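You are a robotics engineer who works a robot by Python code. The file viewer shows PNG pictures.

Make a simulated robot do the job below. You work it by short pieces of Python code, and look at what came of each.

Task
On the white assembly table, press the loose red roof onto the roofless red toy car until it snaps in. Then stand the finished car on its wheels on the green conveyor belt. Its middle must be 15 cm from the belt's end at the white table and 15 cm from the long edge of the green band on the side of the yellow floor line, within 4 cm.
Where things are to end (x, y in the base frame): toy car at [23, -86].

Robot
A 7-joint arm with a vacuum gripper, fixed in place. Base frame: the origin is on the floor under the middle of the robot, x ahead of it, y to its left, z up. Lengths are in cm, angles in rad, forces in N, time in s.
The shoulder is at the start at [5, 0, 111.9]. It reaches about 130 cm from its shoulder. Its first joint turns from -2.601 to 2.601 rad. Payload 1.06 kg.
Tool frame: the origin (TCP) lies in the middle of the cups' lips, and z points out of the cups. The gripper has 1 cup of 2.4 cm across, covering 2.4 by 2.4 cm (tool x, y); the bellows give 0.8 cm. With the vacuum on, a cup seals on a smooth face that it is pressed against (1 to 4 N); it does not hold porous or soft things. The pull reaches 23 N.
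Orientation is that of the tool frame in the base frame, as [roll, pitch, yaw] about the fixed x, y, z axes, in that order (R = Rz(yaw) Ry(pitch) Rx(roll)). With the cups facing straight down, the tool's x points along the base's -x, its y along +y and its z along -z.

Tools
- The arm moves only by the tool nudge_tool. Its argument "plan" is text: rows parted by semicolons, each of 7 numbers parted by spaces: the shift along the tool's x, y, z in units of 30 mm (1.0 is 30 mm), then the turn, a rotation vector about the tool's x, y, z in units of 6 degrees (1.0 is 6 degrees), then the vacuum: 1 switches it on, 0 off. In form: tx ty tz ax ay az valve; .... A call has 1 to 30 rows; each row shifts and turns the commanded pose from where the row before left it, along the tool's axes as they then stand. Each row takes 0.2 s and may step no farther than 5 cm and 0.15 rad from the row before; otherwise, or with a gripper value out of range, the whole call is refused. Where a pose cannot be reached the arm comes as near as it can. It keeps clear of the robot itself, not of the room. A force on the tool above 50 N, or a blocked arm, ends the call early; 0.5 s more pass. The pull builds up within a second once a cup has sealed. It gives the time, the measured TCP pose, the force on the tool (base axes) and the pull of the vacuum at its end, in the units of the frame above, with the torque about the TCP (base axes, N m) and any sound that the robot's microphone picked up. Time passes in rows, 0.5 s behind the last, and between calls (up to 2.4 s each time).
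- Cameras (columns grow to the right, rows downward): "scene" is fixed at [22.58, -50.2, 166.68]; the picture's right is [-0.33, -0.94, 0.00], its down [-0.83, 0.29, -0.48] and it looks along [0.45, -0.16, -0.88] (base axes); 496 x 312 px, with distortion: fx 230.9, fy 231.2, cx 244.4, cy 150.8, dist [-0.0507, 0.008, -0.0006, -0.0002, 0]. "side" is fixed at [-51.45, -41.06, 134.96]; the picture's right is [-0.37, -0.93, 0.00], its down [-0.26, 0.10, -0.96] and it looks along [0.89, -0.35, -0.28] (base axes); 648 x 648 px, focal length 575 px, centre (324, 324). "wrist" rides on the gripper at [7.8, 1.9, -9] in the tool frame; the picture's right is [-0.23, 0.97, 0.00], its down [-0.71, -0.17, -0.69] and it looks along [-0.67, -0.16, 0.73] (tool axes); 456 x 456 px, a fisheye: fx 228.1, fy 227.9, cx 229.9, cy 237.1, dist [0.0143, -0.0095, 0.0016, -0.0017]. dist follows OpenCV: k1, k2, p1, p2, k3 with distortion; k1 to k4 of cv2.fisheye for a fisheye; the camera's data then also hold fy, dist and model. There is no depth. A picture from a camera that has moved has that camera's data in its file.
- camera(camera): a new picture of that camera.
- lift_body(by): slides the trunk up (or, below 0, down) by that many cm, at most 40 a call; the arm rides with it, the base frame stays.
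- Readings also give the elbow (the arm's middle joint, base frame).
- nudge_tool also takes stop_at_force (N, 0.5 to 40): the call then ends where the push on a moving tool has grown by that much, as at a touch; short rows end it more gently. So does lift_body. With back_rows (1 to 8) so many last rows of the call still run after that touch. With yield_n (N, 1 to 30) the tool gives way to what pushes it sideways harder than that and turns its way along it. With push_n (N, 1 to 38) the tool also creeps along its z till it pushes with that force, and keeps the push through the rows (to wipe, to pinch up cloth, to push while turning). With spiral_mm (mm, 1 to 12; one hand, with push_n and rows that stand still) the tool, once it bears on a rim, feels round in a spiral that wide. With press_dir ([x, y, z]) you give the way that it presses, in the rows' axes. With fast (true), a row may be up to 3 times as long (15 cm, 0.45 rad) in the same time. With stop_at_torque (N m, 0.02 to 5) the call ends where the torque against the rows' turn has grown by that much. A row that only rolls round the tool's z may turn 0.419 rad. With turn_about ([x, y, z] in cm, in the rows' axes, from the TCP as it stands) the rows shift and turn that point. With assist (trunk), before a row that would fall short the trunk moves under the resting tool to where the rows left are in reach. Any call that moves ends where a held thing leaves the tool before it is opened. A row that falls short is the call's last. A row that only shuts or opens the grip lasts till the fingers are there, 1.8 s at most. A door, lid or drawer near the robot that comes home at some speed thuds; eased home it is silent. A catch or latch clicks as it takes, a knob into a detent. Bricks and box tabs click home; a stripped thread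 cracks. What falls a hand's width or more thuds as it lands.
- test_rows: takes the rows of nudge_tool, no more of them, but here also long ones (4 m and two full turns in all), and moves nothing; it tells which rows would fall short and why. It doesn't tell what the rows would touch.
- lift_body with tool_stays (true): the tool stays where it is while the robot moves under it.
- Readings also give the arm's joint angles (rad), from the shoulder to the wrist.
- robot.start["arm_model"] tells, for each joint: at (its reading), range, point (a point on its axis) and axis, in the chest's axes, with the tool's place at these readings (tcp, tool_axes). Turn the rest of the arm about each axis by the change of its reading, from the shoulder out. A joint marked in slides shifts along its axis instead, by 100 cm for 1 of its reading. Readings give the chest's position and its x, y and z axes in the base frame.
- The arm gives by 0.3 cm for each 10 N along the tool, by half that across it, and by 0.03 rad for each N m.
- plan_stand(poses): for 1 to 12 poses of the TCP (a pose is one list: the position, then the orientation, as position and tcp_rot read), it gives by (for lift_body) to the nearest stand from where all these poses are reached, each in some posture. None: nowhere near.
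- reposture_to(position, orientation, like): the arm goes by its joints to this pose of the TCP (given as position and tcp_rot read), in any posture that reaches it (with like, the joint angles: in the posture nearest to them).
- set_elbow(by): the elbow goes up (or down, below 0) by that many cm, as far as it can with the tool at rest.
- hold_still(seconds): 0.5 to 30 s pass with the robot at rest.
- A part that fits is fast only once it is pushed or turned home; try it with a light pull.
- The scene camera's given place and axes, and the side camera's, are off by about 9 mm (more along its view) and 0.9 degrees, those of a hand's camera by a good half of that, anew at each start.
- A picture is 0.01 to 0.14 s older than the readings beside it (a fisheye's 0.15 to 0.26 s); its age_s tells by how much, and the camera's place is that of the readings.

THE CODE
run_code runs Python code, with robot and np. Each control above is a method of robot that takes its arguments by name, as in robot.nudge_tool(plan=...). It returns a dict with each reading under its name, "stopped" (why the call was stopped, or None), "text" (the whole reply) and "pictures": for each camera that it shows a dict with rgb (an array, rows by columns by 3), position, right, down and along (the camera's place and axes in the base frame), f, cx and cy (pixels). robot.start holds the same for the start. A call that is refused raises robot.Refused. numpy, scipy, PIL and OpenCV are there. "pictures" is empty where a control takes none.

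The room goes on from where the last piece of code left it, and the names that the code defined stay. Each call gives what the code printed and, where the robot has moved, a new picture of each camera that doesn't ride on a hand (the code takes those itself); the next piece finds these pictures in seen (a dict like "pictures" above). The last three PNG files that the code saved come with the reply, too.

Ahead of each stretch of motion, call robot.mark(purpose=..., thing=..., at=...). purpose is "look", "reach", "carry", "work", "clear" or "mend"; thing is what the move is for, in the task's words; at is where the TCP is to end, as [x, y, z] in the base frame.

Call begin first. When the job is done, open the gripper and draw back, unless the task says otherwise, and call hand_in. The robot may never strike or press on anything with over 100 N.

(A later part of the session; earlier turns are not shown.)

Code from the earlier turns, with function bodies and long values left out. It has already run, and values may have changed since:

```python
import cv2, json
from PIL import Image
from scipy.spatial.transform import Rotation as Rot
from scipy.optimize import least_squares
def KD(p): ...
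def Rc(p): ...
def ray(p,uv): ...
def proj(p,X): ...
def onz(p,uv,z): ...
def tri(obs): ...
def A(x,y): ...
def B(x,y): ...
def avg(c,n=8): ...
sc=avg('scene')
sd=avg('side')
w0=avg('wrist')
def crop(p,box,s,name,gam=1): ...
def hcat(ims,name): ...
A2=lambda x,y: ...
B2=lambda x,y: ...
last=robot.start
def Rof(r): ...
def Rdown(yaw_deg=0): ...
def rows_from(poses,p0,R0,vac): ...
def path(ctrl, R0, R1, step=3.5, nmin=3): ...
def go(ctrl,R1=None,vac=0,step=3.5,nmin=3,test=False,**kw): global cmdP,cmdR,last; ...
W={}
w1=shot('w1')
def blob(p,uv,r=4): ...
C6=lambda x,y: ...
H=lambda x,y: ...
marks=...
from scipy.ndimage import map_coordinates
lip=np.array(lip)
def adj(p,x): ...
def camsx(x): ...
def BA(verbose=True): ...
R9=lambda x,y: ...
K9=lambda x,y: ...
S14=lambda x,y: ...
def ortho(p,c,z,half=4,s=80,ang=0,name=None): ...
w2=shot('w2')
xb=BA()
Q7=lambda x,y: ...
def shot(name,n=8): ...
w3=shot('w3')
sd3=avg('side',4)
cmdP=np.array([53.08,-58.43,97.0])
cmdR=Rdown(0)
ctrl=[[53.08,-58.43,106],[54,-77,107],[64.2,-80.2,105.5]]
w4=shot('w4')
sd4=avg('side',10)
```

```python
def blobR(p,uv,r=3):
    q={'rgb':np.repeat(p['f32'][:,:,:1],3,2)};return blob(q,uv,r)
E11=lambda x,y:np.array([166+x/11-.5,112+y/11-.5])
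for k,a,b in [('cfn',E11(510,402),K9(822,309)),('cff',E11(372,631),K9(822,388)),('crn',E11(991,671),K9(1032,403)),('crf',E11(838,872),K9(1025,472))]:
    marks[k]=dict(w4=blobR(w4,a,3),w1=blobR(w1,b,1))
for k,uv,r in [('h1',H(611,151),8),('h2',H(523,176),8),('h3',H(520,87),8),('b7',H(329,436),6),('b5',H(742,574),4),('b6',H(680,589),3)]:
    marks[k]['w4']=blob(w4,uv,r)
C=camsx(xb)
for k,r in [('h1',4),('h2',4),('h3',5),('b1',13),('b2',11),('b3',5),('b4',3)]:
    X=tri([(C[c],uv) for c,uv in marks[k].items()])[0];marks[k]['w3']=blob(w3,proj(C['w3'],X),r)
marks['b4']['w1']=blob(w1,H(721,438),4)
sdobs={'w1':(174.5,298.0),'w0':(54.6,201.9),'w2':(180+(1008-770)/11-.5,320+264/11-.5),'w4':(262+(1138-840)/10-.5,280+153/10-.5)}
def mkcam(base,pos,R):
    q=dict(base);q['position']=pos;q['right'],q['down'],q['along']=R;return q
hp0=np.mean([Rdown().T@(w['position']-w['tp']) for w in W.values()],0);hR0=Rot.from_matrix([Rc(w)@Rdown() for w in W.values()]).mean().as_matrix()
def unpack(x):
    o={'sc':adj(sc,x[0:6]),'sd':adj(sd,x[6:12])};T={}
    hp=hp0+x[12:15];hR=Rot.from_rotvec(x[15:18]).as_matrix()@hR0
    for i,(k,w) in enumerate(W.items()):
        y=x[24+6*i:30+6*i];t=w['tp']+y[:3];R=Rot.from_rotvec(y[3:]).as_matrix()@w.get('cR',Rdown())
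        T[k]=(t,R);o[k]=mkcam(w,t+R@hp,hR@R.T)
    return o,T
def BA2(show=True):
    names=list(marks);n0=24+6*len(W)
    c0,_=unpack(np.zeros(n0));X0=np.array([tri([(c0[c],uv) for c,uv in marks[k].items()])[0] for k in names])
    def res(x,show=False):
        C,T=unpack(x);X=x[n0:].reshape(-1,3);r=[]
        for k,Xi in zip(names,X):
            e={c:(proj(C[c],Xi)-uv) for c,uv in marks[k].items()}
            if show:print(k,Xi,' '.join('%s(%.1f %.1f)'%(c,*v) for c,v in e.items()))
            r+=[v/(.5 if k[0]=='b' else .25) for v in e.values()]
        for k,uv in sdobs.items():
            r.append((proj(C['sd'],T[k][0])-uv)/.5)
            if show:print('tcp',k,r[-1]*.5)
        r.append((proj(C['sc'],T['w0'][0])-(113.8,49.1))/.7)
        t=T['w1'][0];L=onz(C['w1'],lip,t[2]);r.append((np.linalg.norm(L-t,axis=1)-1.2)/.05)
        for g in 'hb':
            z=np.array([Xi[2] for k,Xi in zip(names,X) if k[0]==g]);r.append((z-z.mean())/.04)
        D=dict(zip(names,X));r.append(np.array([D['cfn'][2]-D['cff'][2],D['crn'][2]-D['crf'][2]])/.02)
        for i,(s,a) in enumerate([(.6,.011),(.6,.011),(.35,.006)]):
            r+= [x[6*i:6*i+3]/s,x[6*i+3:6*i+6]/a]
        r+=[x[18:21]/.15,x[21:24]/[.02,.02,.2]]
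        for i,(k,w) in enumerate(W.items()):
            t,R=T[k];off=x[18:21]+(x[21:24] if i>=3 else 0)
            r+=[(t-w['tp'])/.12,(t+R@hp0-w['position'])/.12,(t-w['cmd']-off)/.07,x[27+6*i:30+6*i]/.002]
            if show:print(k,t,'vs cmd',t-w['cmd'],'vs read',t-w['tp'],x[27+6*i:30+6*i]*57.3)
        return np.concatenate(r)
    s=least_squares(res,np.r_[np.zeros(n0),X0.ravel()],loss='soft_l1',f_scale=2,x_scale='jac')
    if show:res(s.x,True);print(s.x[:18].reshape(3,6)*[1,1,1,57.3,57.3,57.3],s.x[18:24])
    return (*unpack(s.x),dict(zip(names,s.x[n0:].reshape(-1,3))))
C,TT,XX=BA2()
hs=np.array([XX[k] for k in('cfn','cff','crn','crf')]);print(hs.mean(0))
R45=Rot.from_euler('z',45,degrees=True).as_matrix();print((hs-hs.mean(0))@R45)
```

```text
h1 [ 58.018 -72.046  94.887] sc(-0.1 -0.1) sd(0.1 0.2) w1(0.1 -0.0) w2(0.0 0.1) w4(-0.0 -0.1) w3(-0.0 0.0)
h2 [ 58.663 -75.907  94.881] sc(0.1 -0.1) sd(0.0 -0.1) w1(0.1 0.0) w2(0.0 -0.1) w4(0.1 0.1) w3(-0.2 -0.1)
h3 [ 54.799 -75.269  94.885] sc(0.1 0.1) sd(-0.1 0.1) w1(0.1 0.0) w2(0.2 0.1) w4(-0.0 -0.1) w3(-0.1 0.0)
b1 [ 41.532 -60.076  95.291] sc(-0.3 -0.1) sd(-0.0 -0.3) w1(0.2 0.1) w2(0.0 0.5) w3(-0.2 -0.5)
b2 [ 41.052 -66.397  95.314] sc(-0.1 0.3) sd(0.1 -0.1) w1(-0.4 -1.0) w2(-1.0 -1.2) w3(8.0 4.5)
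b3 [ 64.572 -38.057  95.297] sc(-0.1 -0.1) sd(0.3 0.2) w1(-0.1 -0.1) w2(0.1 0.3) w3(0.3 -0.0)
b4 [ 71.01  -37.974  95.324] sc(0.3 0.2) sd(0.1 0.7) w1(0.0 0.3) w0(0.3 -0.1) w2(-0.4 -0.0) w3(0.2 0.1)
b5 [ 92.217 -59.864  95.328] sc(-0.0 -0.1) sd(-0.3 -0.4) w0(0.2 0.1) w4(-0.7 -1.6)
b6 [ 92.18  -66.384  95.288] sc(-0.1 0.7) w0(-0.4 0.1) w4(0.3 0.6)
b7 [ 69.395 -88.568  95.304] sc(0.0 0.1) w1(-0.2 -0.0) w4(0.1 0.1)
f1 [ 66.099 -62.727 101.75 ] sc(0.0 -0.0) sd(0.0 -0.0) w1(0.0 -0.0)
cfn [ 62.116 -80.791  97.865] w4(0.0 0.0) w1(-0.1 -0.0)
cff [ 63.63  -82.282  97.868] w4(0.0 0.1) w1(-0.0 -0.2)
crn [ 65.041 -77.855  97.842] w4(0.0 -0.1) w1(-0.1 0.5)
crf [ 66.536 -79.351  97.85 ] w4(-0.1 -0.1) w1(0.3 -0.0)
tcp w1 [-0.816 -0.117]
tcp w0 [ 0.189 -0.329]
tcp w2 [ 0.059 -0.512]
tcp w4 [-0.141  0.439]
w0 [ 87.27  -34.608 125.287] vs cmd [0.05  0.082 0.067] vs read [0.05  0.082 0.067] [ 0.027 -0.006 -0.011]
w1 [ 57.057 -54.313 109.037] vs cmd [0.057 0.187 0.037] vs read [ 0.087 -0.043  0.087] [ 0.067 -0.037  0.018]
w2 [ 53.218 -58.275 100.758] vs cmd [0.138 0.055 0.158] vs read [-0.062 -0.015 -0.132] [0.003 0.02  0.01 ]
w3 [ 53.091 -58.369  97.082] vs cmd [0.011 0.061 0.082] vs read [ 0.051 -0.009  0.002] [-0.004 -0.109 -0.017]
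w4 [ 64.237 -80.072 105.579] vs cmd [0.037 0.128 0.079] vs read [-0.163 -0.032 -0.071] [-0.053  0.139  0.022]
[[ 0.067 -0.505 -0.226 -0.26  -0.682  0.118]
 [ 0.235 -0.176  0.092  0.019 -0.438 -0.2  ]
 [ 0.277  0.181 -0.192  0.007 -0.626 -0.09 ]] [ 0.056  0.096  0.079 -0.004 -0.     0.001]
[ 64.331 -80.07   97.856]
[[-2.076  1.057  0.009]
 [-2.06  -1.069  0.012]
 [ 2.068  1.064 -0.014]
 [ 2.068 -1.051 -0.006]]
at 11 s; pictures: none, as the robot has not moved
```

```python
del marks['b2']['w3']
C,TT,XX=BA2(False)
hs=np.array([XX[k] for k in('cfn','cff','crn','crf')]);print(hs.mean(0),TT['w4'][0],XX['h1'])
from scipy.ndimage import distance_transform_edt as edt, binary_erosion as ero, binary_dilation as dil, gaussian_filter as gf
def box(u0,u1,ub0,ub1,v0,v1,z1,z0): return np.array([[u,v,z] for z,us in((z1,(u0,u1)),(z0,(ub0,ub1))) for u in us for v in(v0,v1)])
sh0=dict(a0=-1.4,a1=2.1,hw=1.48,t=.15,p0=-1.4,p1=-1.05,q0=-2.25,q1=-1.9,pw=.3,hb=1.85,c0=-2.25,c1=-1.9,ct=.15,r0=1.5,r1=2.05,s0=1.7,s1=2.28,pl=.35,hw2=1.48)
def parts(s):
    g=type('o',(),s);o=[box(g.a0,g.a1,g.a0,g.a1,-g.hw,g.hw,0,-g.t),box(g.c0,g.c1,g.c0,g.c1,-g.hw2+.05,g.hw2-.05,-g.hb+g.ct,-g.hb),box(-g.c1,-g.c0,-g.c1,-g.c0,-g.hw2+.05,g.hw2-.05,-g.hb+g.ct,-g.hb)]
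    for e in(1,-1):
        o+=[box(g.p0,g.p1,g.q0,g.q1,e*g.hw2,e*(g.hw2-g.pw),-g.t,-g.hb),box(g.r0,g.r1,g.s0,g.s1,e*g.hw2,e*(g.hw2-g.pw),-g.t,-g.hb)]
        for u in(-2.068,2.068):o.append(box(u-.08,u+.08,u-.08,u+.08,e*1.06-.08,e*1.06+.08,-g.hb,-g.hb-g.pl))
    return o
def poseR(y): return Rot.from_euler('z',np.radians(45)+y[5]).as_matrix()@Rot.from_rotvec([y[3],y[4],0]).as_matrix()
def render(cam,bx,s,y,S=8,sig=.5):
    im=np.zeros(((bx[3]-bx[1])*S,(bx[2]-bx[0])*S),np.uint8);R=poseR(y)
    for b in parts(s):
        uv=(proj(cam,b@R.T+y[:3])-bx[:2]+.5)*S-.5
        cv2.fillConvexPoly(im,cv2.convexHull(np.round(uv*16).astype(np.int32)),255,shift=4)
    return gf(cv2.resize(im.astype(np.float32)/255,(bx[2]-bx[0],bx[3]-bx[1]),interpolation=cv2.INTER_AREA),sig)
def setup(p,bx,excl=None):
    a=p['f32'][bx[1]:bx[3],bx[0]:bx[2]];ch=a[...,0]-a[...,1];m=ch>55
    valid=~dil(ch<-12,iterations=2)
    if excl is not None: valid&=~excl
    d=edt(m);from scipy.ndimage import maximum_filter
    core=(d>=2)|(m&(d>=maximum_filter(d,3)))
    i=edt(~core,return_indices=True)[1];fg=a[i[0],i[1]]
    out=~dil(ch>25,iterations=1)&valid;i=edt(~out,return_indices=True)[1];bg=a[i[0],i[1]]
    wv=np.array([[1,-.5,-.5],[.25,.25,.25]]);F=(fg-bg)@wv.T;al=(((a-bg)@wv.T)*F).sum(2)/((F*F).sum(2)+1e-6)
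    return np.clip(al,0,1),valid
bx4=(178,176,282,268);ex=np.zeros((92,104),bool);ex[:8]=1;ex[:14,33:]=1;ex[:22,40:]=1;ex[:30,48:]=1;ex[66:,:70]=1
views=[('w1',(148,94,210,154),0,w1,None),('w2',(182,148,268,224),0,w2,None),('sd',(186,352,222,380),0,sd,None),('sc',(222,160,248,186),0,sc,None),('w4',bx4,1,w4,ex),('w4',bx4,1,w3,None)]
AL=[setup(p,bx,e) for c,bx,h,p,e in views]
keys=list(sh0)
def resm(x):
    s=dict(zip(keys,x[12:]));r=[]
    for (c,bx,h,p,e),(al,v) in zip(views,AL):
        y=x[6*h:6*h+6]*[1,1,1,.3,.3,.3]
        r.append(((render(C[c],bx,s,y)-al)*v).ravel()/.15)
    r.append((x[12:]-np.array(list(sh0.values())))/.1)
    r.append(x[[3,4,9,10]]*.3/.004)
    r.append([(x[2]-s['hb']-s['pl']-XX['h1'][2])/.02,(x[8]-TT['w4'][0][2])/.02])
    return np.concatenate(r)
def gn(f,x,h=.02,it=12):
    for i in range(it):
        r=f(x);J=np.array([(f(x+h*e)-f(x-h*e))/(2*h) for e in np.eye(len(x))]).T
        x=x-np.linalg.solve(J.T@J+10*np.eye(len(x)),J.T@r)
    print((f(x)**2).sum());return x
xm=np.r_[53.15,-58.6,97.1,0,0,0,64.2,-80.1,105.58,0,0,0,list(sh0.values())]
xm=gn(resm,xm);print(xm[:12]*([1,1,1,17.2,17.2,17.2]*2),{k:round(v,3) for k,v in zip(keys,xm[12:])})
def overlay(cam,p,bx,s,y,S):
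    im=np.array(crop(p,bx,S,None));R=poseR(y)
    for b in parts(s):
        uv=(proj(cam,b@R.T+y[:3])-bx[:2]+.5)*S-.5
        cv2.polylines(im,[cv2.convexHull(np.round(uv).astype(np.int32))],True,(0,0,255),1)
    return Image.fromarray(im)
shp=dict(zip(keys,xm[12:]))
ov=[overlay(C[c],p,bx,shp,xm[6*h:6*h+6]*[1,1,1,.3,.3,.3],700//(bx[2]-bx[0])) for c,bx,h,p,e in views]
hcat(ov[:2],'a.png');hcat([ov[2],overlay(C['sd'],sd4,(274,286,310,314),shp,xm[6:12]*[1,1,1,.3,.3,.3],19)],'b.png');hcat(ov[4:],'c.png')
```

```text
[ 64.325 -80.079  97.864] [ 64.239 -80.074 105.592] [ 58.004 -72.053  94.903]
6919.565008955913
[ 53.212 -58.48   97.003  -0.499  -0.611   0.441  64.486 -80.043 105.511   1.04    0.633   0.509] {'a0': np.float64(-1.585), 'a1': np.float64(2.05), 'hw': np.float64(1.562), 't': np.float64(-0.048), 'p0': np.float64(-1.457), 'p1': np.float64(-1.141), 'q0': np.float64(-2.248), 'q1': np.float64(-1.849), 'pw': np.float64(0.255), 'hb': np.float64(1.575), 'c0': np.float64(-2.234), 'c1': np.float64(-1.859), 'ct': np.float64(0.114), 'r0': np.float64(1.431), 'r1': np.float64(1.923), 's0': np.float64(1.584), 's1': np.float64(2.188), 'pl': np.float64(0.476), 'hw2': np.float64(1.481)}
at 11 s; pictures: a.png, b.png, c.png
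```

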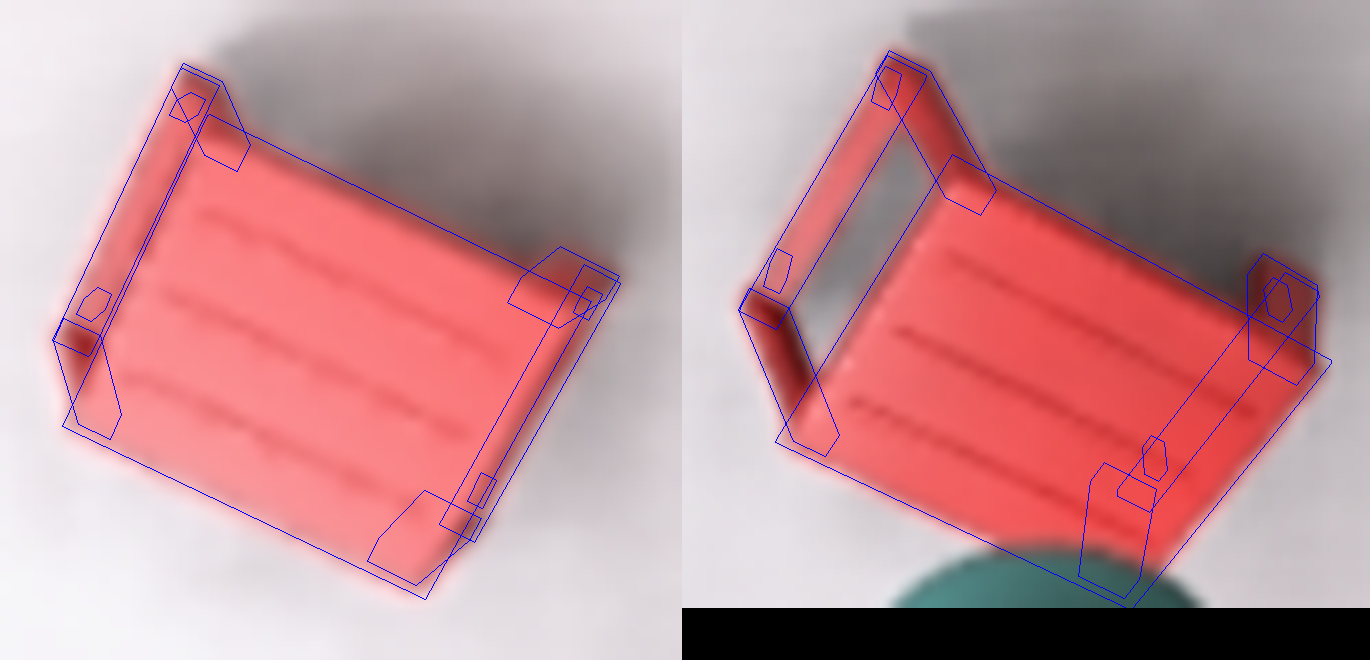

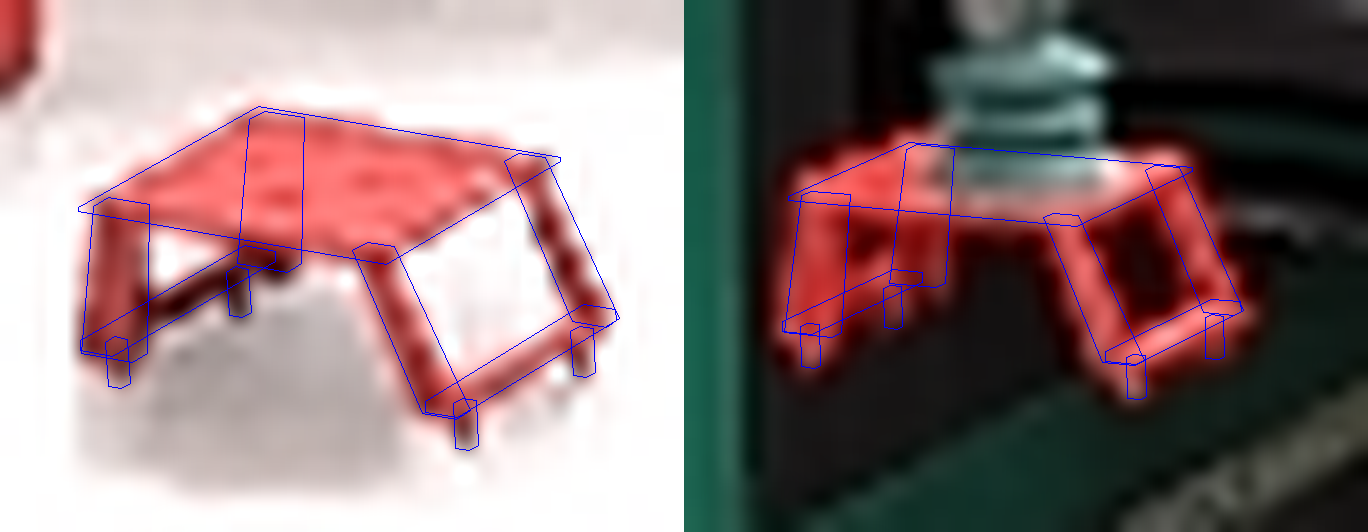

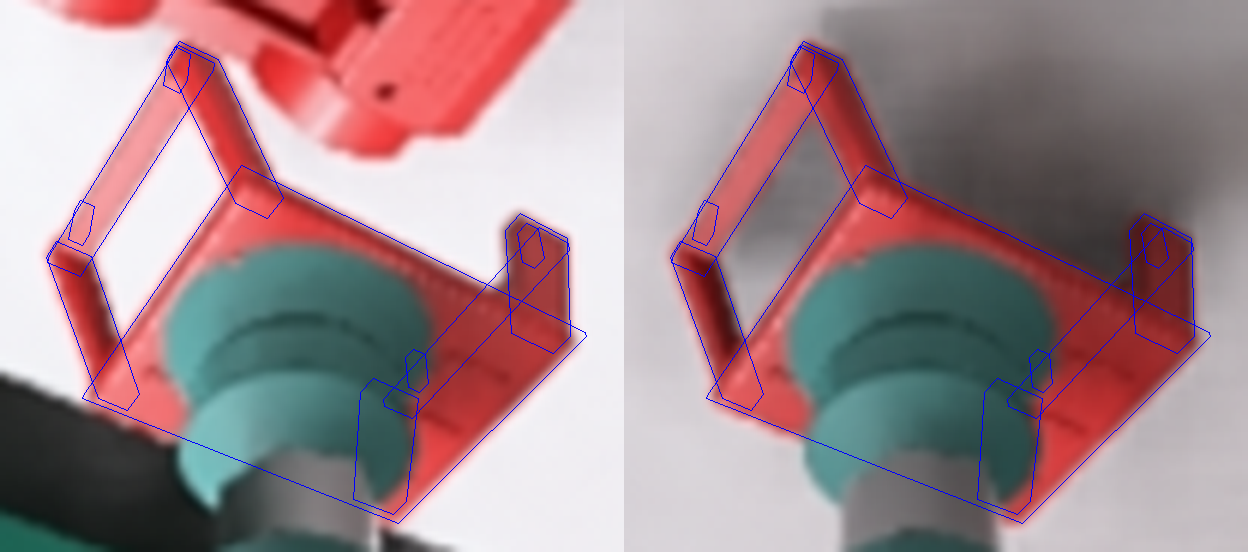

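```python
sh0.update(a0=-1.5,a1=2.0,t=.17,hb=1.72,pl=.42,r0=1.4,r1=1.95,s0=1.6,s1=2.2,pw=.26,ct=.12)
def resm(x):
    s=dict(zip(keys,x[12:]));r=[]
    for (c,bx,h,p,e),(al,v) in zip(views,AL):
        y=x[6*h:6*h+6]*[1,1,1,.3,.3,.3]
        r.append(((render(C[c],bx,s,y,sig=.7 if c!='sd' else .4)-al)*v).ravel()/.3)
    r.append((x[12:]-np.array(list(sh0.values())))/.1)
    r.append(x[[3,4,9,10]]*.3/.001)
    r.append([(x[2]-s['hb']-s['pl']-XX['h1'][2])/.02,(x[8]-TT['w4'][0][2])/.01,(s['t']-.17)/.005])
    return np.concatenate(r)
xm[12:]=list(sh0.values());xm[[3,4,9,10]]=0
xm=gn(resm,xm);print(xm[:12]*([1,1,1,17.2,17.2,17.2]*2),{k:float(round(v,3)) for k,v in zip(keys,xm[12:])})
shp=dict(zip(keys,xm[12:]))
print('in hand',(xm[6:9]-TT['w4'][0])@R45)
ov=[overlay(C[c],p,bx,shp,xm[6*h:6*h+6]*[1,1,1,.3,.3,.3],700//(bx[2]-bx[0])) for c,bx,h,p,e in views]
hcat(ov[:2],'a.png');hcat([ov[2],overlay(C['sd'],sd4,(274,286,310,314),shp,xm[6:12]*[1,1,1,.3,.3,.3],19)],'b.png')
hcat([ov[4],ortho(C['w4'],TT['w4'][0],TT['w4'][0][2],half=3,s=100,ang=45)],'c.png')
```

```text
1459.9022453130074
[ 53.214 -58.465  97.12   -0.055  -0.051   0.357  64.514 -80.049 105.582   0.123   0.125   0.419] {'a0': -1.575, 'a1': 2.005, 'hw': 1.52, 't': 0.162, 'p0': -1.524, 'p1': -1.202, 'q0': -2.261, 'q1': -1.866, 'pw': 0.257, 'hb': 1.711, 'c0': -2.239, 'c1': -1.863, 'ct': 0.108, 'r0': 1.434, 'r1': 1.938, 's0': 1.594, 's1': 2.222, 'pl': 0.49, 'hw2': 1.479}
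in hand [ 0.212 -0.177 -0.01 ]
at 11 s; pictures: a.png, b.png, c.png
```

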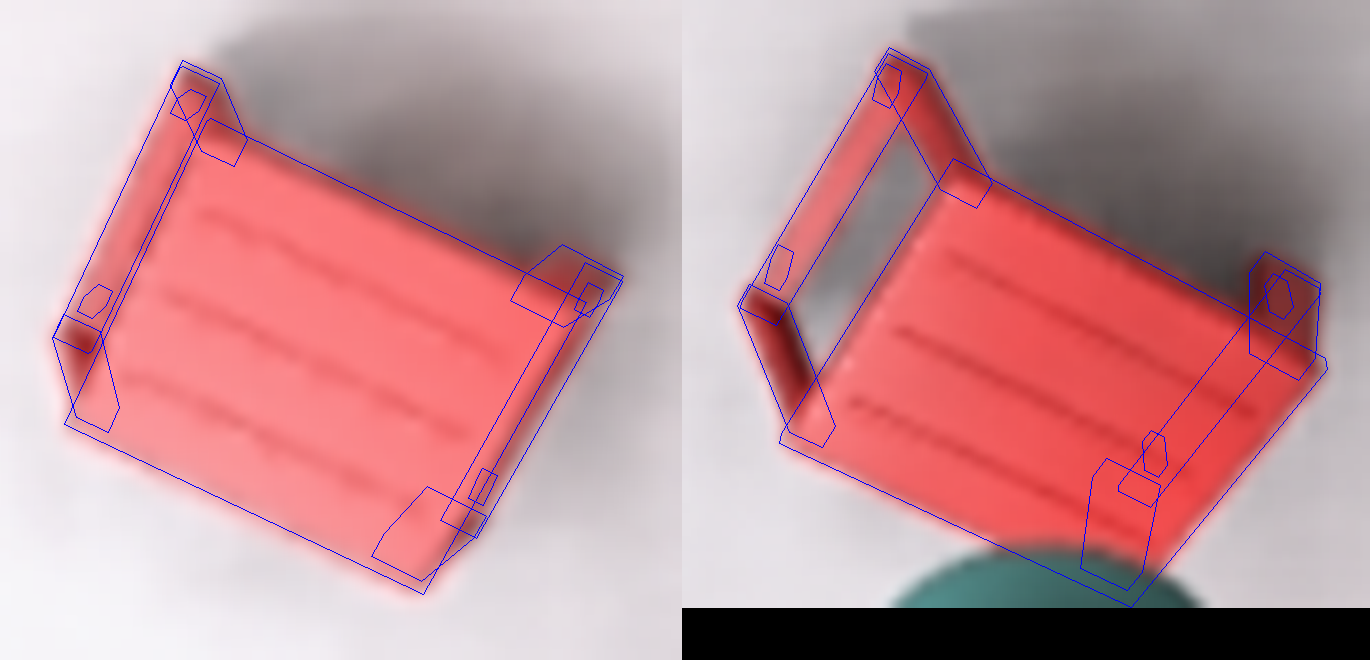

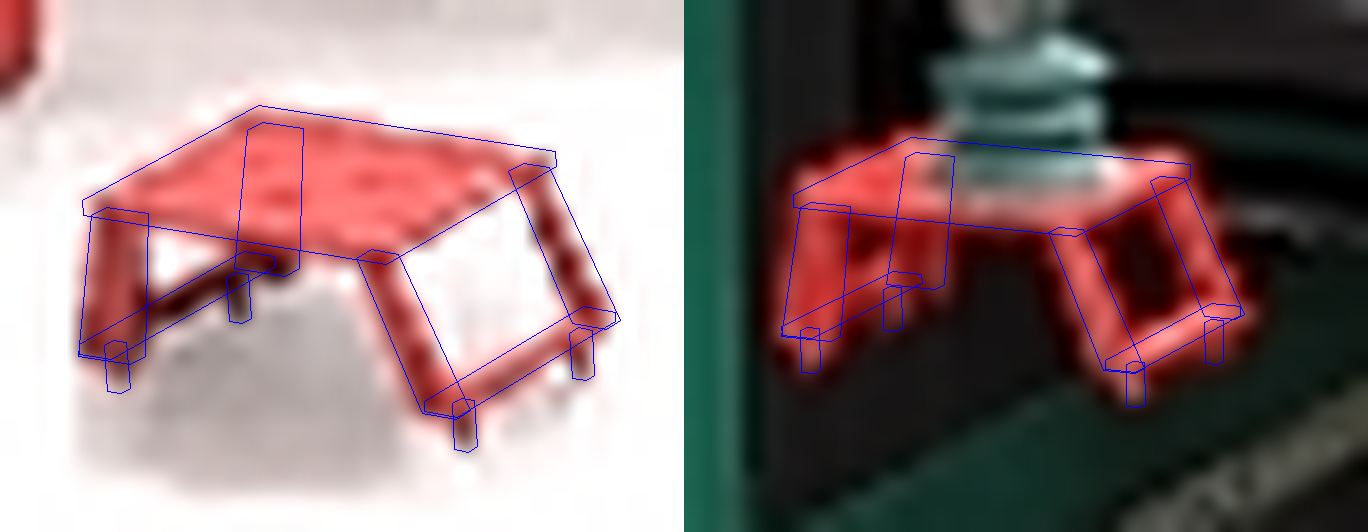

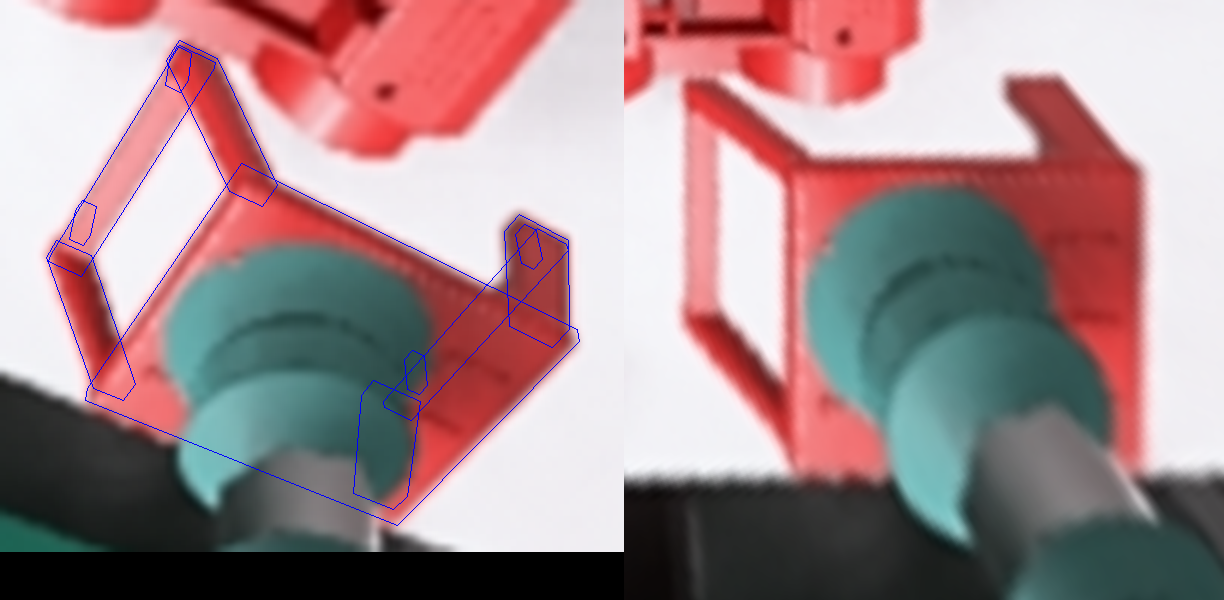

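```python
inhand=TT['w4'][1].T@(xm[6:9]-TT['w4'][0]);inhandR=TT['w4'][1].T@poseR(xm[6:12]*[1,1,1,.3,.3,.3])
tg=cmdP+[-.19,-.03,0];tg[2]=100.3
go([[tg[0],tg[1],103],tg],R1=Rdown(-.3),vac=1,step=1.3)
w5=shot('w5',10);sd5=avg('side',10)
crop(w5,(160,150,300,280),8,'a.png');crop(sd5,(268,310,320,354),20,'b.png')
print(cmdP,w5['position'])
```

```text
t: 13.1
position: [64.09, -80.16, 100.31]
tcp_rot: [3.141, -0.002, -3.141]
ft_force: [-0.1, 0.7, 1.1]
wrist_torque: [0.01, 0.02, 0.01]
pull: 23.0
joint angles: [0.935, 1.648, 0.25, 0.271, 0.0, -1.649, -0.935]
elbow: [58.35, -72.13, 118.77]
joints allow a turn about the tool's z of: [3.84, -1.92]
trunk travel left (down, up): [-61.4, 9.6]
chest position: [-0.1, -0.06, 111.91]
chest axes: [[1.0, 0.0, 0.0], [0.0, 1.0, 0.0], [0.0, 0.0, 1.0]]
[ 64.01 -80.23 100.3 ] [ 56.24 -78.26 109.25]
at 13 s; pictures: scene, side, a.png, b.png
```

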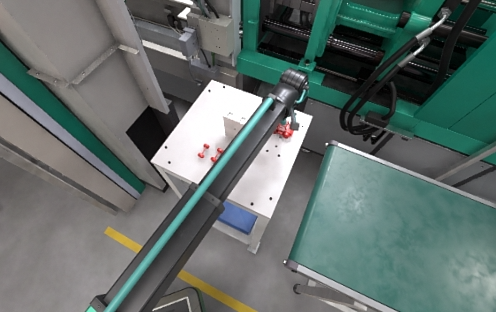

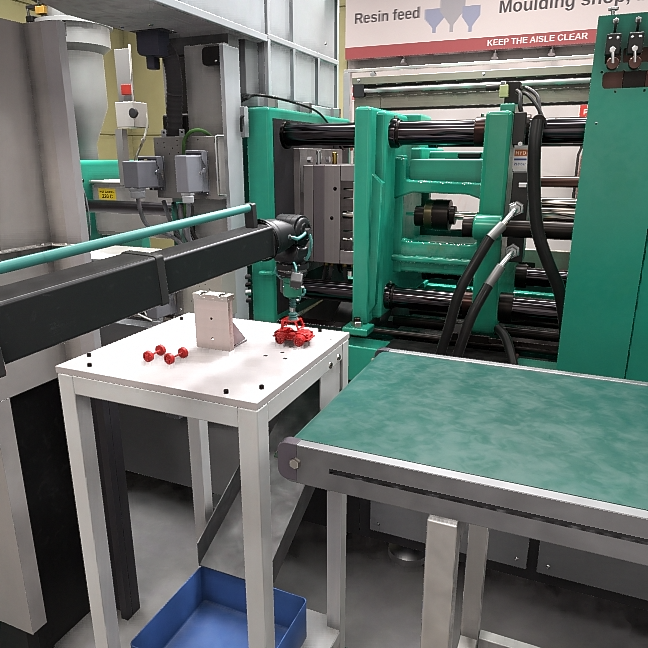

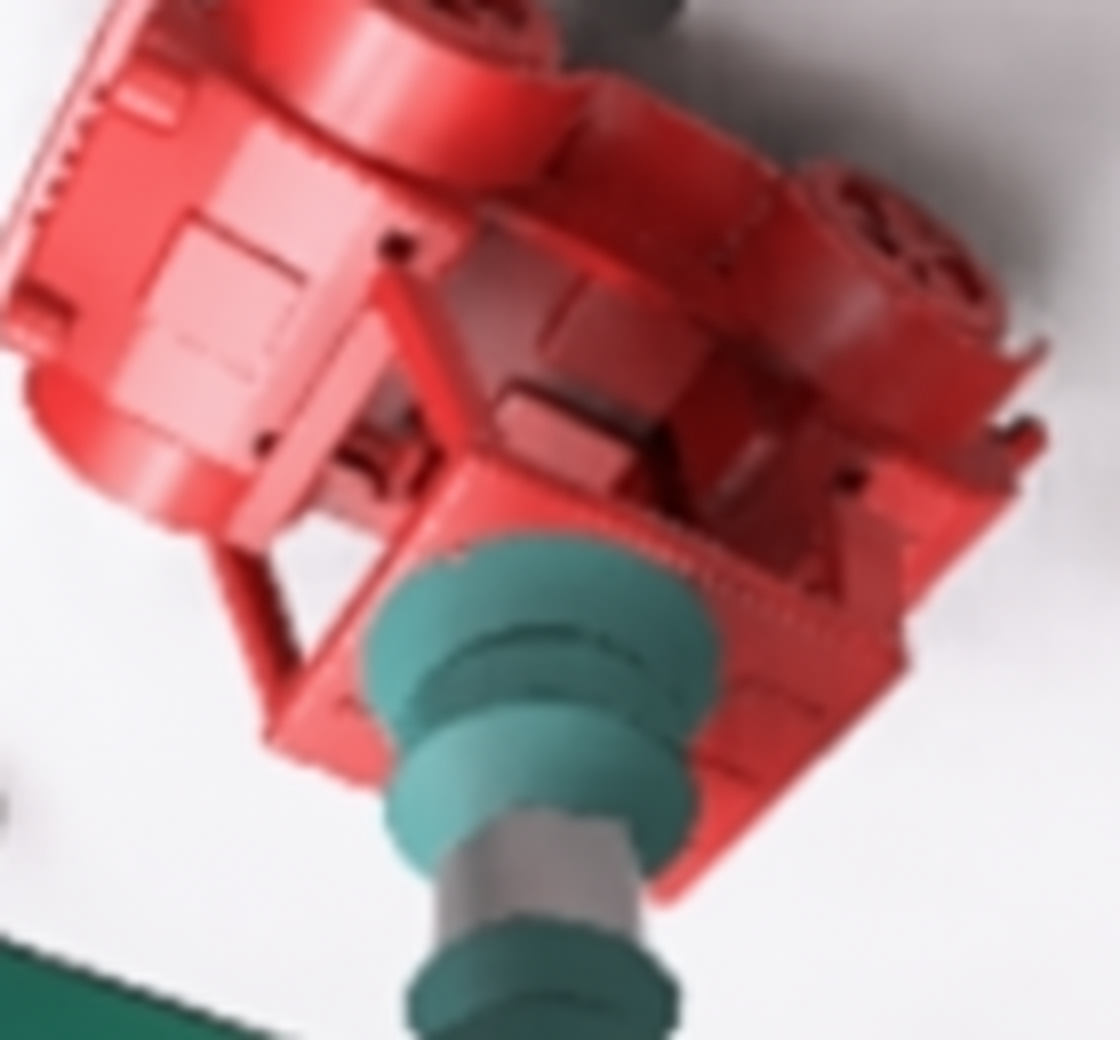

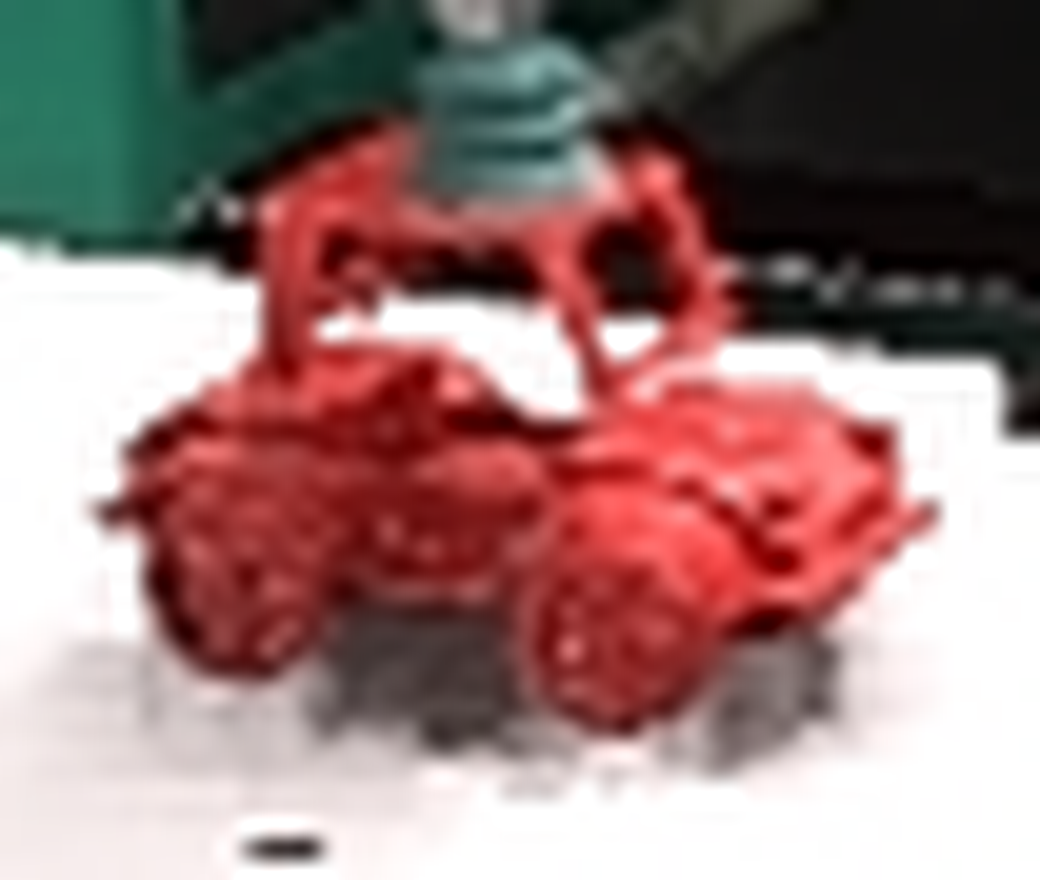

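```python
G8=lambda x,y:np.array([160+x/8-.5,150+y/8-.5])
marks['cfn']['w5']=blobR(w5,G8(397,245),4);marks['crn']['w5']=G8(851,479);marks['cff']['w5']=G8(269,444)
print(marks['cfn']['w5'],G8(397,245))
Rw=w5['cR']@TT['w4'][1].T;c5=mkcam(w5,w5['cmd']+[.05,.12,.09]+Rw@(C['w4']['position']-TT['w4'][0]),Rc(C['w4'])@Rw.T)
for k,r in [('h1',10),('h2',10),('h3',11),('b7',7),('b5',3)]: marks[k]['w5']=blob(w5,proj(c5,XX[k]),r)
marks['s1']=dict(w4=E11(297,378),w5=G8(194,213));marks['s2']=dict(w4=E11(418,442),w5=G8(305,281))
marks['h4']=dict(w4=blob(w4,H(281,341),4));marks['h4']['w5']=blob(w5,proj(c5,onz(C['w4'],marks['h4']['w4'],94.9)),4)
sdobs['w5']=(268+512/20-.5,310+188/20-.5)
C,TT,XX=BA2()
hs=np.array([XX[k] for k in('cfn','cff','crn','crf')]);print(hs.mean(0));print((hs-hs.mean(0))@R45)
xm=gn(resm,xm,it=6);print(xm[:12]*([1,1,1,17.2,17.2,17.2]*2));shp=dict(zip(keys,xm[12:]))
inhand=TT['w4'][1].T@(xm[6:9]-TT['w4'][0]);inhandR=TT['w4'][1].T@poseR(xm[6:12]*[1,1,1,.3,.3,.3])
def pegs(k):
    t,R=TT[k];L=np.array([[-2.068,1.06],[-2.068,-1.06],[2.068,1.06],[2.068,-1.06]]);L=np.c_[L,-np.ones(4)*(shp['hb']+shp['pl'])]
    return (L@inhandR.T+inhand)@R.T+t
print((pegs('w5')-hs)@R45,shp['hb'],shp['pl'])
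```

```text
[209.61  181.061] [209.125 180.125]
h1 [ 57.94  -71.999  94.939] sc(-0.1 -0.1) sd(0.1 0.2) w1(0.1 0.0) w2(0.0 0.1) w4(0.0 -0.0) w3(0.1 0.1) w5(-0.0 -0.1)
h2 [ 58.579 -75.862  94.928] sc(0.1 -0.1) sd(0.1 -0.0) w1(-0.0 0.0) w2(-0.1 -0.1) w4(0.1 0.1) w3(-0.1 -0.1) w5(0.1 0.0)
h3 [ 54.721 -75.214  94.946] sc(0.1 0.1) sd(-0.1 0.0) w1(0.0 0.0) w2(0.1 0.0) w4(0.0 -0.0) w3(0.0 0.0) w5(-0.1 -0.0)
b1 [ 41.45  -60.076  95.307] sc(-0.2 -0.0) sd(0.1 -0.2) w1(0.1 -0.0) w2(-0.0 0.0) w3(-0.1 -0.0)
b2 [ 41.117 -66.396  95.308] sc(-0.1 -0.0) sd(0.0 -0.2) w1(0.1 -0.0) w2(-0.1 0.0)
b3 [ 64.496 -38.06   95.309] sc(-0.1 -0.1) sd(0.2 0.2) w1(-0.0 -0.1) w2(0.2 0.3) w3(0.0 -0.0)
b4 [ 70.912 -37.985  95.332] sc(0.3 0.3) sd(0.1 0.7) w1(0.0 0.2) w0(0.3 -0.1) w2(-0.3 -0.1) w3(0.1 0.2)
b5 [ 92.203 -59.883  95.343] sc(0.0 -0.3) sd(-0.2 -0.4) w0(0.3 0.4) w4(-0.9 -1.2) w5(0.2 -0.5)
b6 [ 92.098 -66.379  95.294] sc(-0.1 0.7) w0(-0.4 0.0) w4(0.3 0.8)
b7 [ 69.294 -88.532  95.31 ] sc(0.1 0.1) w1(-0.3 -0.0) w4(0.0 0.1) w5(0.1 0.0)
f1 [ 66.013 -62.696 101.776] sc(-0.0 0.0) sd(0.0 -0.0) w1(0.0 -0.0)
cfn [ 62.072 -80.743  97.862] w4(0.3 0.3) w1(0.0 0.0) w5(-0.2 -0.3)
cff [ 63.526 -82.246  97.859] w4(-0.1 -0.3) w1(-0.1 -0.4) w5(0.1 0.4)
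crn [ 64.957 -77.806  97.833] w4(0.1 -0.3) w1(-0.1 0.4) w5(-0.1 0.1)
crf [ 66.468 -79.314  97.842] w4(-0.1 -0.1) w1(0.3 -0.1)
s1 [ 61.632 -82.297  97.303] w4(0.0 0.0) w5(-0.0 -0.0)
s2 [ 62.17  -81.5    97.821] w4(-0.2 -0.0) w5(0.2 0.0)
h4 [ 63.252 -88.743  94.938] w4(0.0 0.0) w5(-0.0 -0.0)
tcp w1 [-0.722 -0.041]
tcp w0 [ 0.272 -0.432]
tcp w2 [ 0.115 -0.419]
tcp w4 [-0.01   0.667]
tcp w5 [-0.775 -0.433]
w0 [ 87.28  -34.603 125.267] vs cmd [0.06  0.087 0.047] vs read [0.06  0.087 0.047] [ 0.018 -0.032  0.004]
w1 [ 57.069 -54.322 108.995] vs cmd [ 0.069  0.178 -0.005] vs read [ 0.099 -0.052  0.045] [ 0.095 -0.055 -0.006]
w2 [ 53.221 -58.28  100.73 ] vs cmd [0.141 0.05  0.13 ] vs read [-0.059 -0.02  -0.16 ] [ 0.007 -0.011 -0.006]
w3 [ 53.057 -58.344  97.101] vs cmd [-0.023  0.086  0.101] vs read [0.017 0.016 0.021] [-0.005 -0.024 -0.049]
w4 [ 64.209 -80.045 105.55 ] vs cmd [0.009 0.155 0.05 ] vs read [-0.191 -0.005 -0.1  ] [-0.013  0.123 -0.061]
w5 [ 64.099 -80.156 100.372] vs cmd [0.089 0.074 0.072] vs read [0.009 0.004 0.062] [-0.066  0.018  0.168]
[[ 0.093 -0.452 -0.193 -0.264 -0.664  0.105]
 [ 0.249 -0.045  0.256 -0.053 -0.41  -0.156]
 [ 0.288  0.187 -0.262 -0.145 -0.615 -0.044]] [ 0.058  0.099  0.053 -0.006  0.001  0.021]
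[ 64.256 -80.027  97.849]
[[-2.05   1.038  0.013]
 [-2.085 -1.053  0.01 ]
 [ 2.067  1.075 -0.016]
 [ 2.068 -1.06  -0.007]]
1474.1686107838034
[ 53.172 -58.449  97.137  -0.046  -0.045   0.426  64.473 -80.019 105.552   0.119   0.079   0.4  ]
[[-0.022 -0.139  0.33 ]
 [ 0.024 -0.167  0.333]
 [-0.004 -0.152  0.355]
 [ 0.007 -0.137  0.346]] 1.709927143770133 0.47500795873172724
at 13 s; pictures: none, as the robot has not moved
```

```python
def roofy(k):
    t,R=TT[k];M=R@inhandR;e=Rot.from_matrix(M).as_euler('xyz');return np.r_[R@inhand+t,e[0],e[1],e[2]-np.radians(45)]
def ov2(cam,p,bx,k,S):
    im=np.array(overlay(cam,p,bx,shp,roofy(k),S))
    for h in hs:
        q=h+np.array([[-1,-1,0],[1,-1,0],[1,1,0],[-1,1,0]])*.11@R45.T
        cv2.polylines(im,[np.round((proj(cam,q)-bx[:2]+.5)*S-.5).astype(np.int32)],True,(0,255,0),1)
    return Image.fromarray(im)
ov2(C['sd'],sd5,(268,310,320,354),'w5',20).save('b.png');ov2(C['w5'],w5,(175,165,290,270),'w5',10).save('a.png')
hcat([ortho(C['w4'],hs.mean(0),97.85,half=4,s=80,ang=45),ortho(C['w5'],hs.mean(0),97.85,half=4,s=80,ang=45)],'c.png')
```

```text
at 13 s; pictures: b.png, a.png, c.png
```

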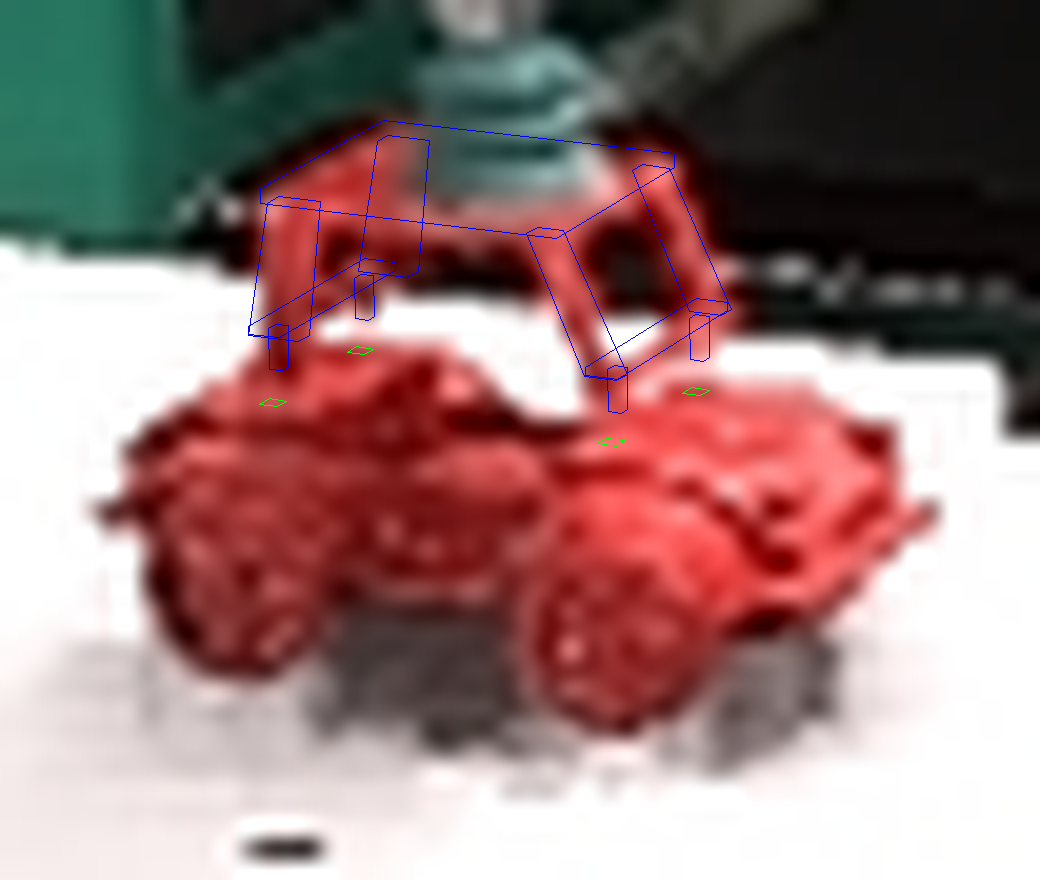

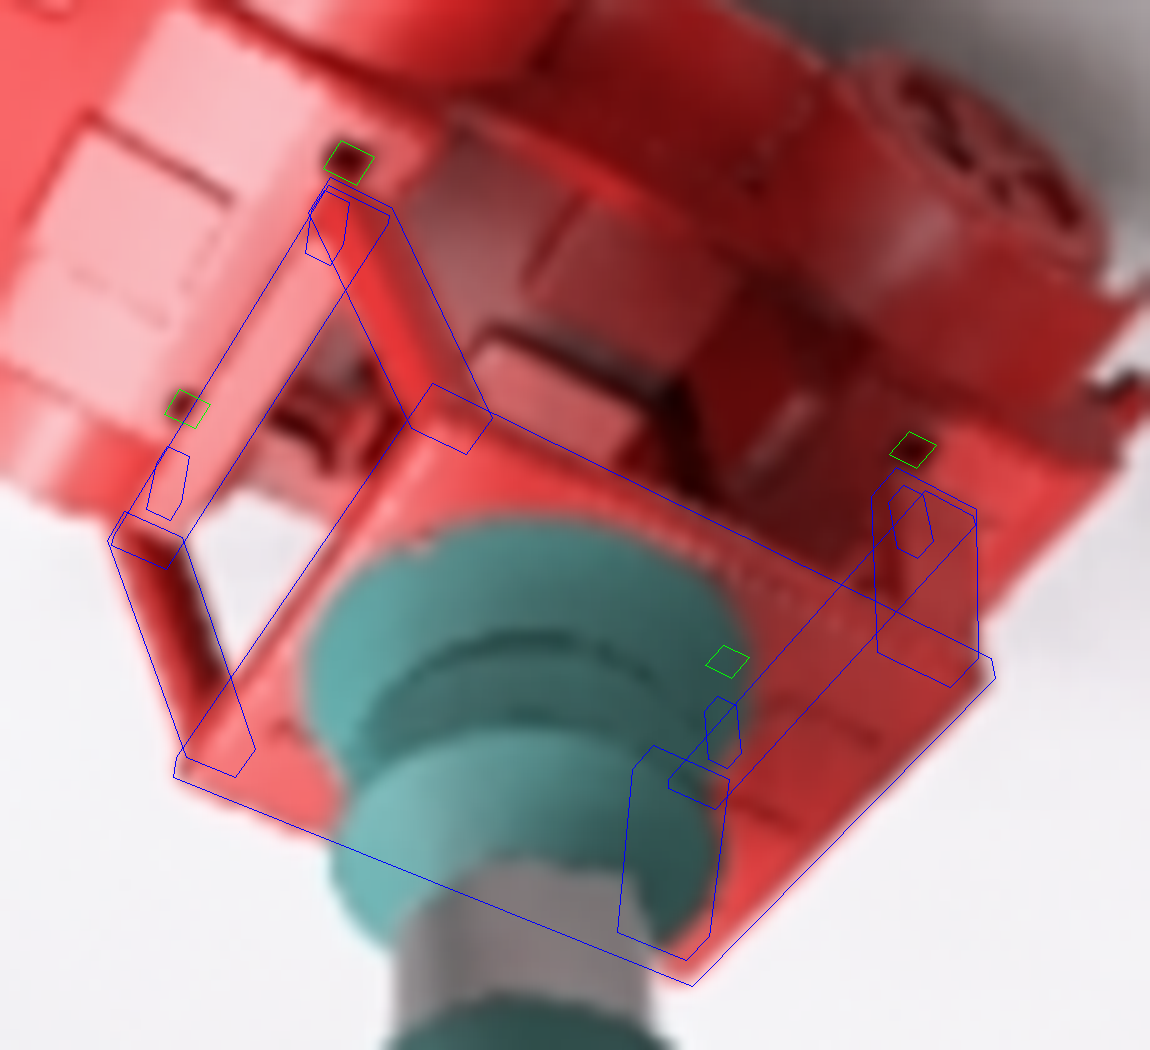

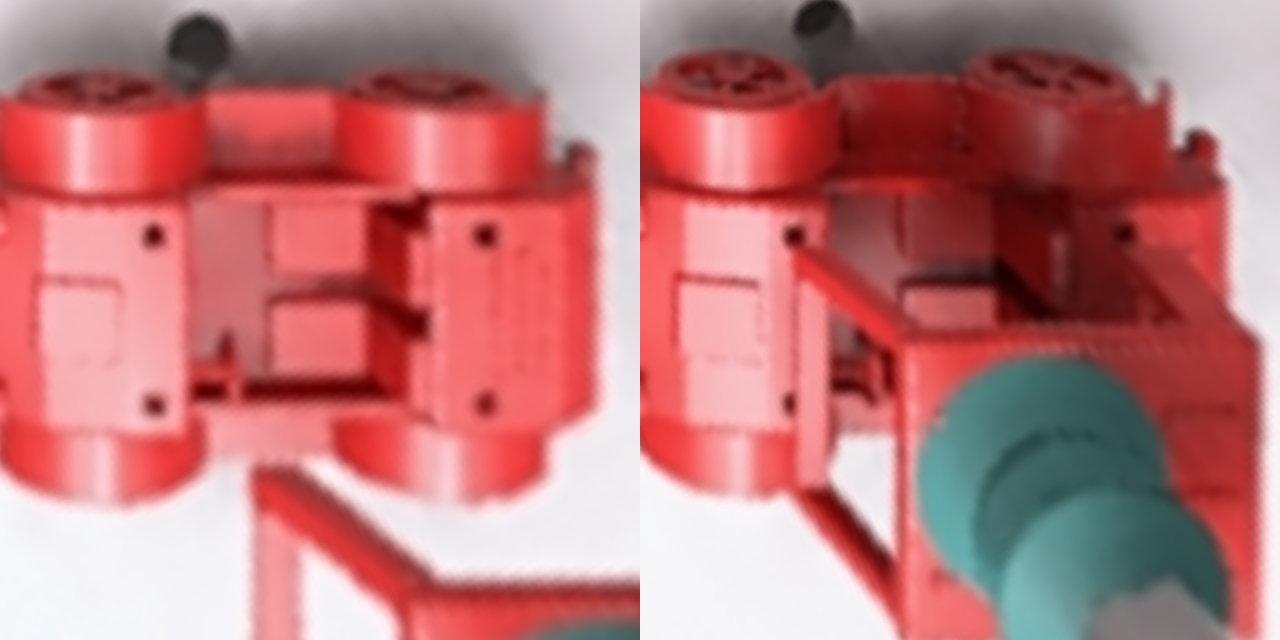

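```python
tg=cmdP+[-.106,.106,-.26]
robot.mark(purpose='carry',thing='loose red roof',at=[float(v) for v in tg])
go([[tg[0],tg[1],cmdP[2]-.08],tg],vac=1,nmin=3)
w6=shot('w6',10);sd6=avg('side',6)
c6=mkcam(w6,C['w5']['position']+w6['cmd']-w5['cmd'],Rc(C['w5']))
for k,r in [('h1',10),('h2',10),('h3',11),('b7',7),('b5',3),('h4',4)]: marks[k]['w6']=blob(w6,proj(c6,XX[k]),r)
def track(pa,pb,uv,guess,r=6):
    g=np.mgrid[-r:r+1,-r:r+1].reshape(2,-1).astype(float);Ta=map_coordinates(pa['f32'].mean(2),g+np.array(uv)[::-1,None],order=1);Ta=(Ta-Ta.mean())/Ta.std();Ib=pb['f32'].mean(2)
    def f(x):
        v=map_coordinates(Ib,g+x[::-1,None],order=1);return (v-v.mean())/v.std()-Ta
    return least_squares(f,np.array(guess,float),diff_step=1e-3).x
for k in('s1',):marks[k]['w6']=track(w5,w6,marks[k]['w5'],proj(c6,XX[k]))
C,TT,XX=BA2(False)
hs=np.array([XX[k] for k in('cfn','cff','crn','crf')])
xm=gn(resm,xm,it=4);shp=dict(zip(keys,xm[12:]))
inhand=TT['w4'][1].T@(xm[6:9]-TT['w4'][0]);inhandR=TT['w4'][1].T@poseR(xm[6:12]*[1,1,1,.3,.3,.3])
print((pegs('w5')-hs).mean(0)@R45);print((pegs('w6')-hs)@R45,TT['w6'][0]-TT['w5'][0])
ov2(C['sd'],sd6,(268,310,320,354),'w6',20).save('b.png');ov2(C['w6'],w6,(175,165,290,270),'w6',10).save('a.png')
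```

```text
t: 13.8
position: [63.97, -80.11, 100.07]
tcp_rot: [3.141, -0.002, -3.141]
ft_force: [0.0, 0.1, 0.0]
wrist_torque: [-0.01, 0.03, 0.01]
pull: 23.4
joint angles: [0.937, 1.646, 0.248, 0.269, 0.0, -1.648, -0.937]
elbow: [58.07, -72.16, 118.65]
joints allow a turn about the tool's z of: [3.84, -1.92]
trunk travel left (down, up): [-61.4, 9.6]
chest position: [-0.1, -0.06, 111.91]
chest axes: [[1.0, 0.0, 0.0], [0.0, 1.0, 0.0], [0.0, 0.0, 1.0]]
1471.7390741998356
[-0.005 -0.141  0.365]
[[-0.073 -0.026 -0.015]
 [-0.026 -0.056 -0.011]
 [-0.052 -0.038  0.009]
 [-0.04  -0.026  0.001]] [-0.105  0.045 -0.37 ]
at 14 s; pictures: scene, side, b.png, a.png
```

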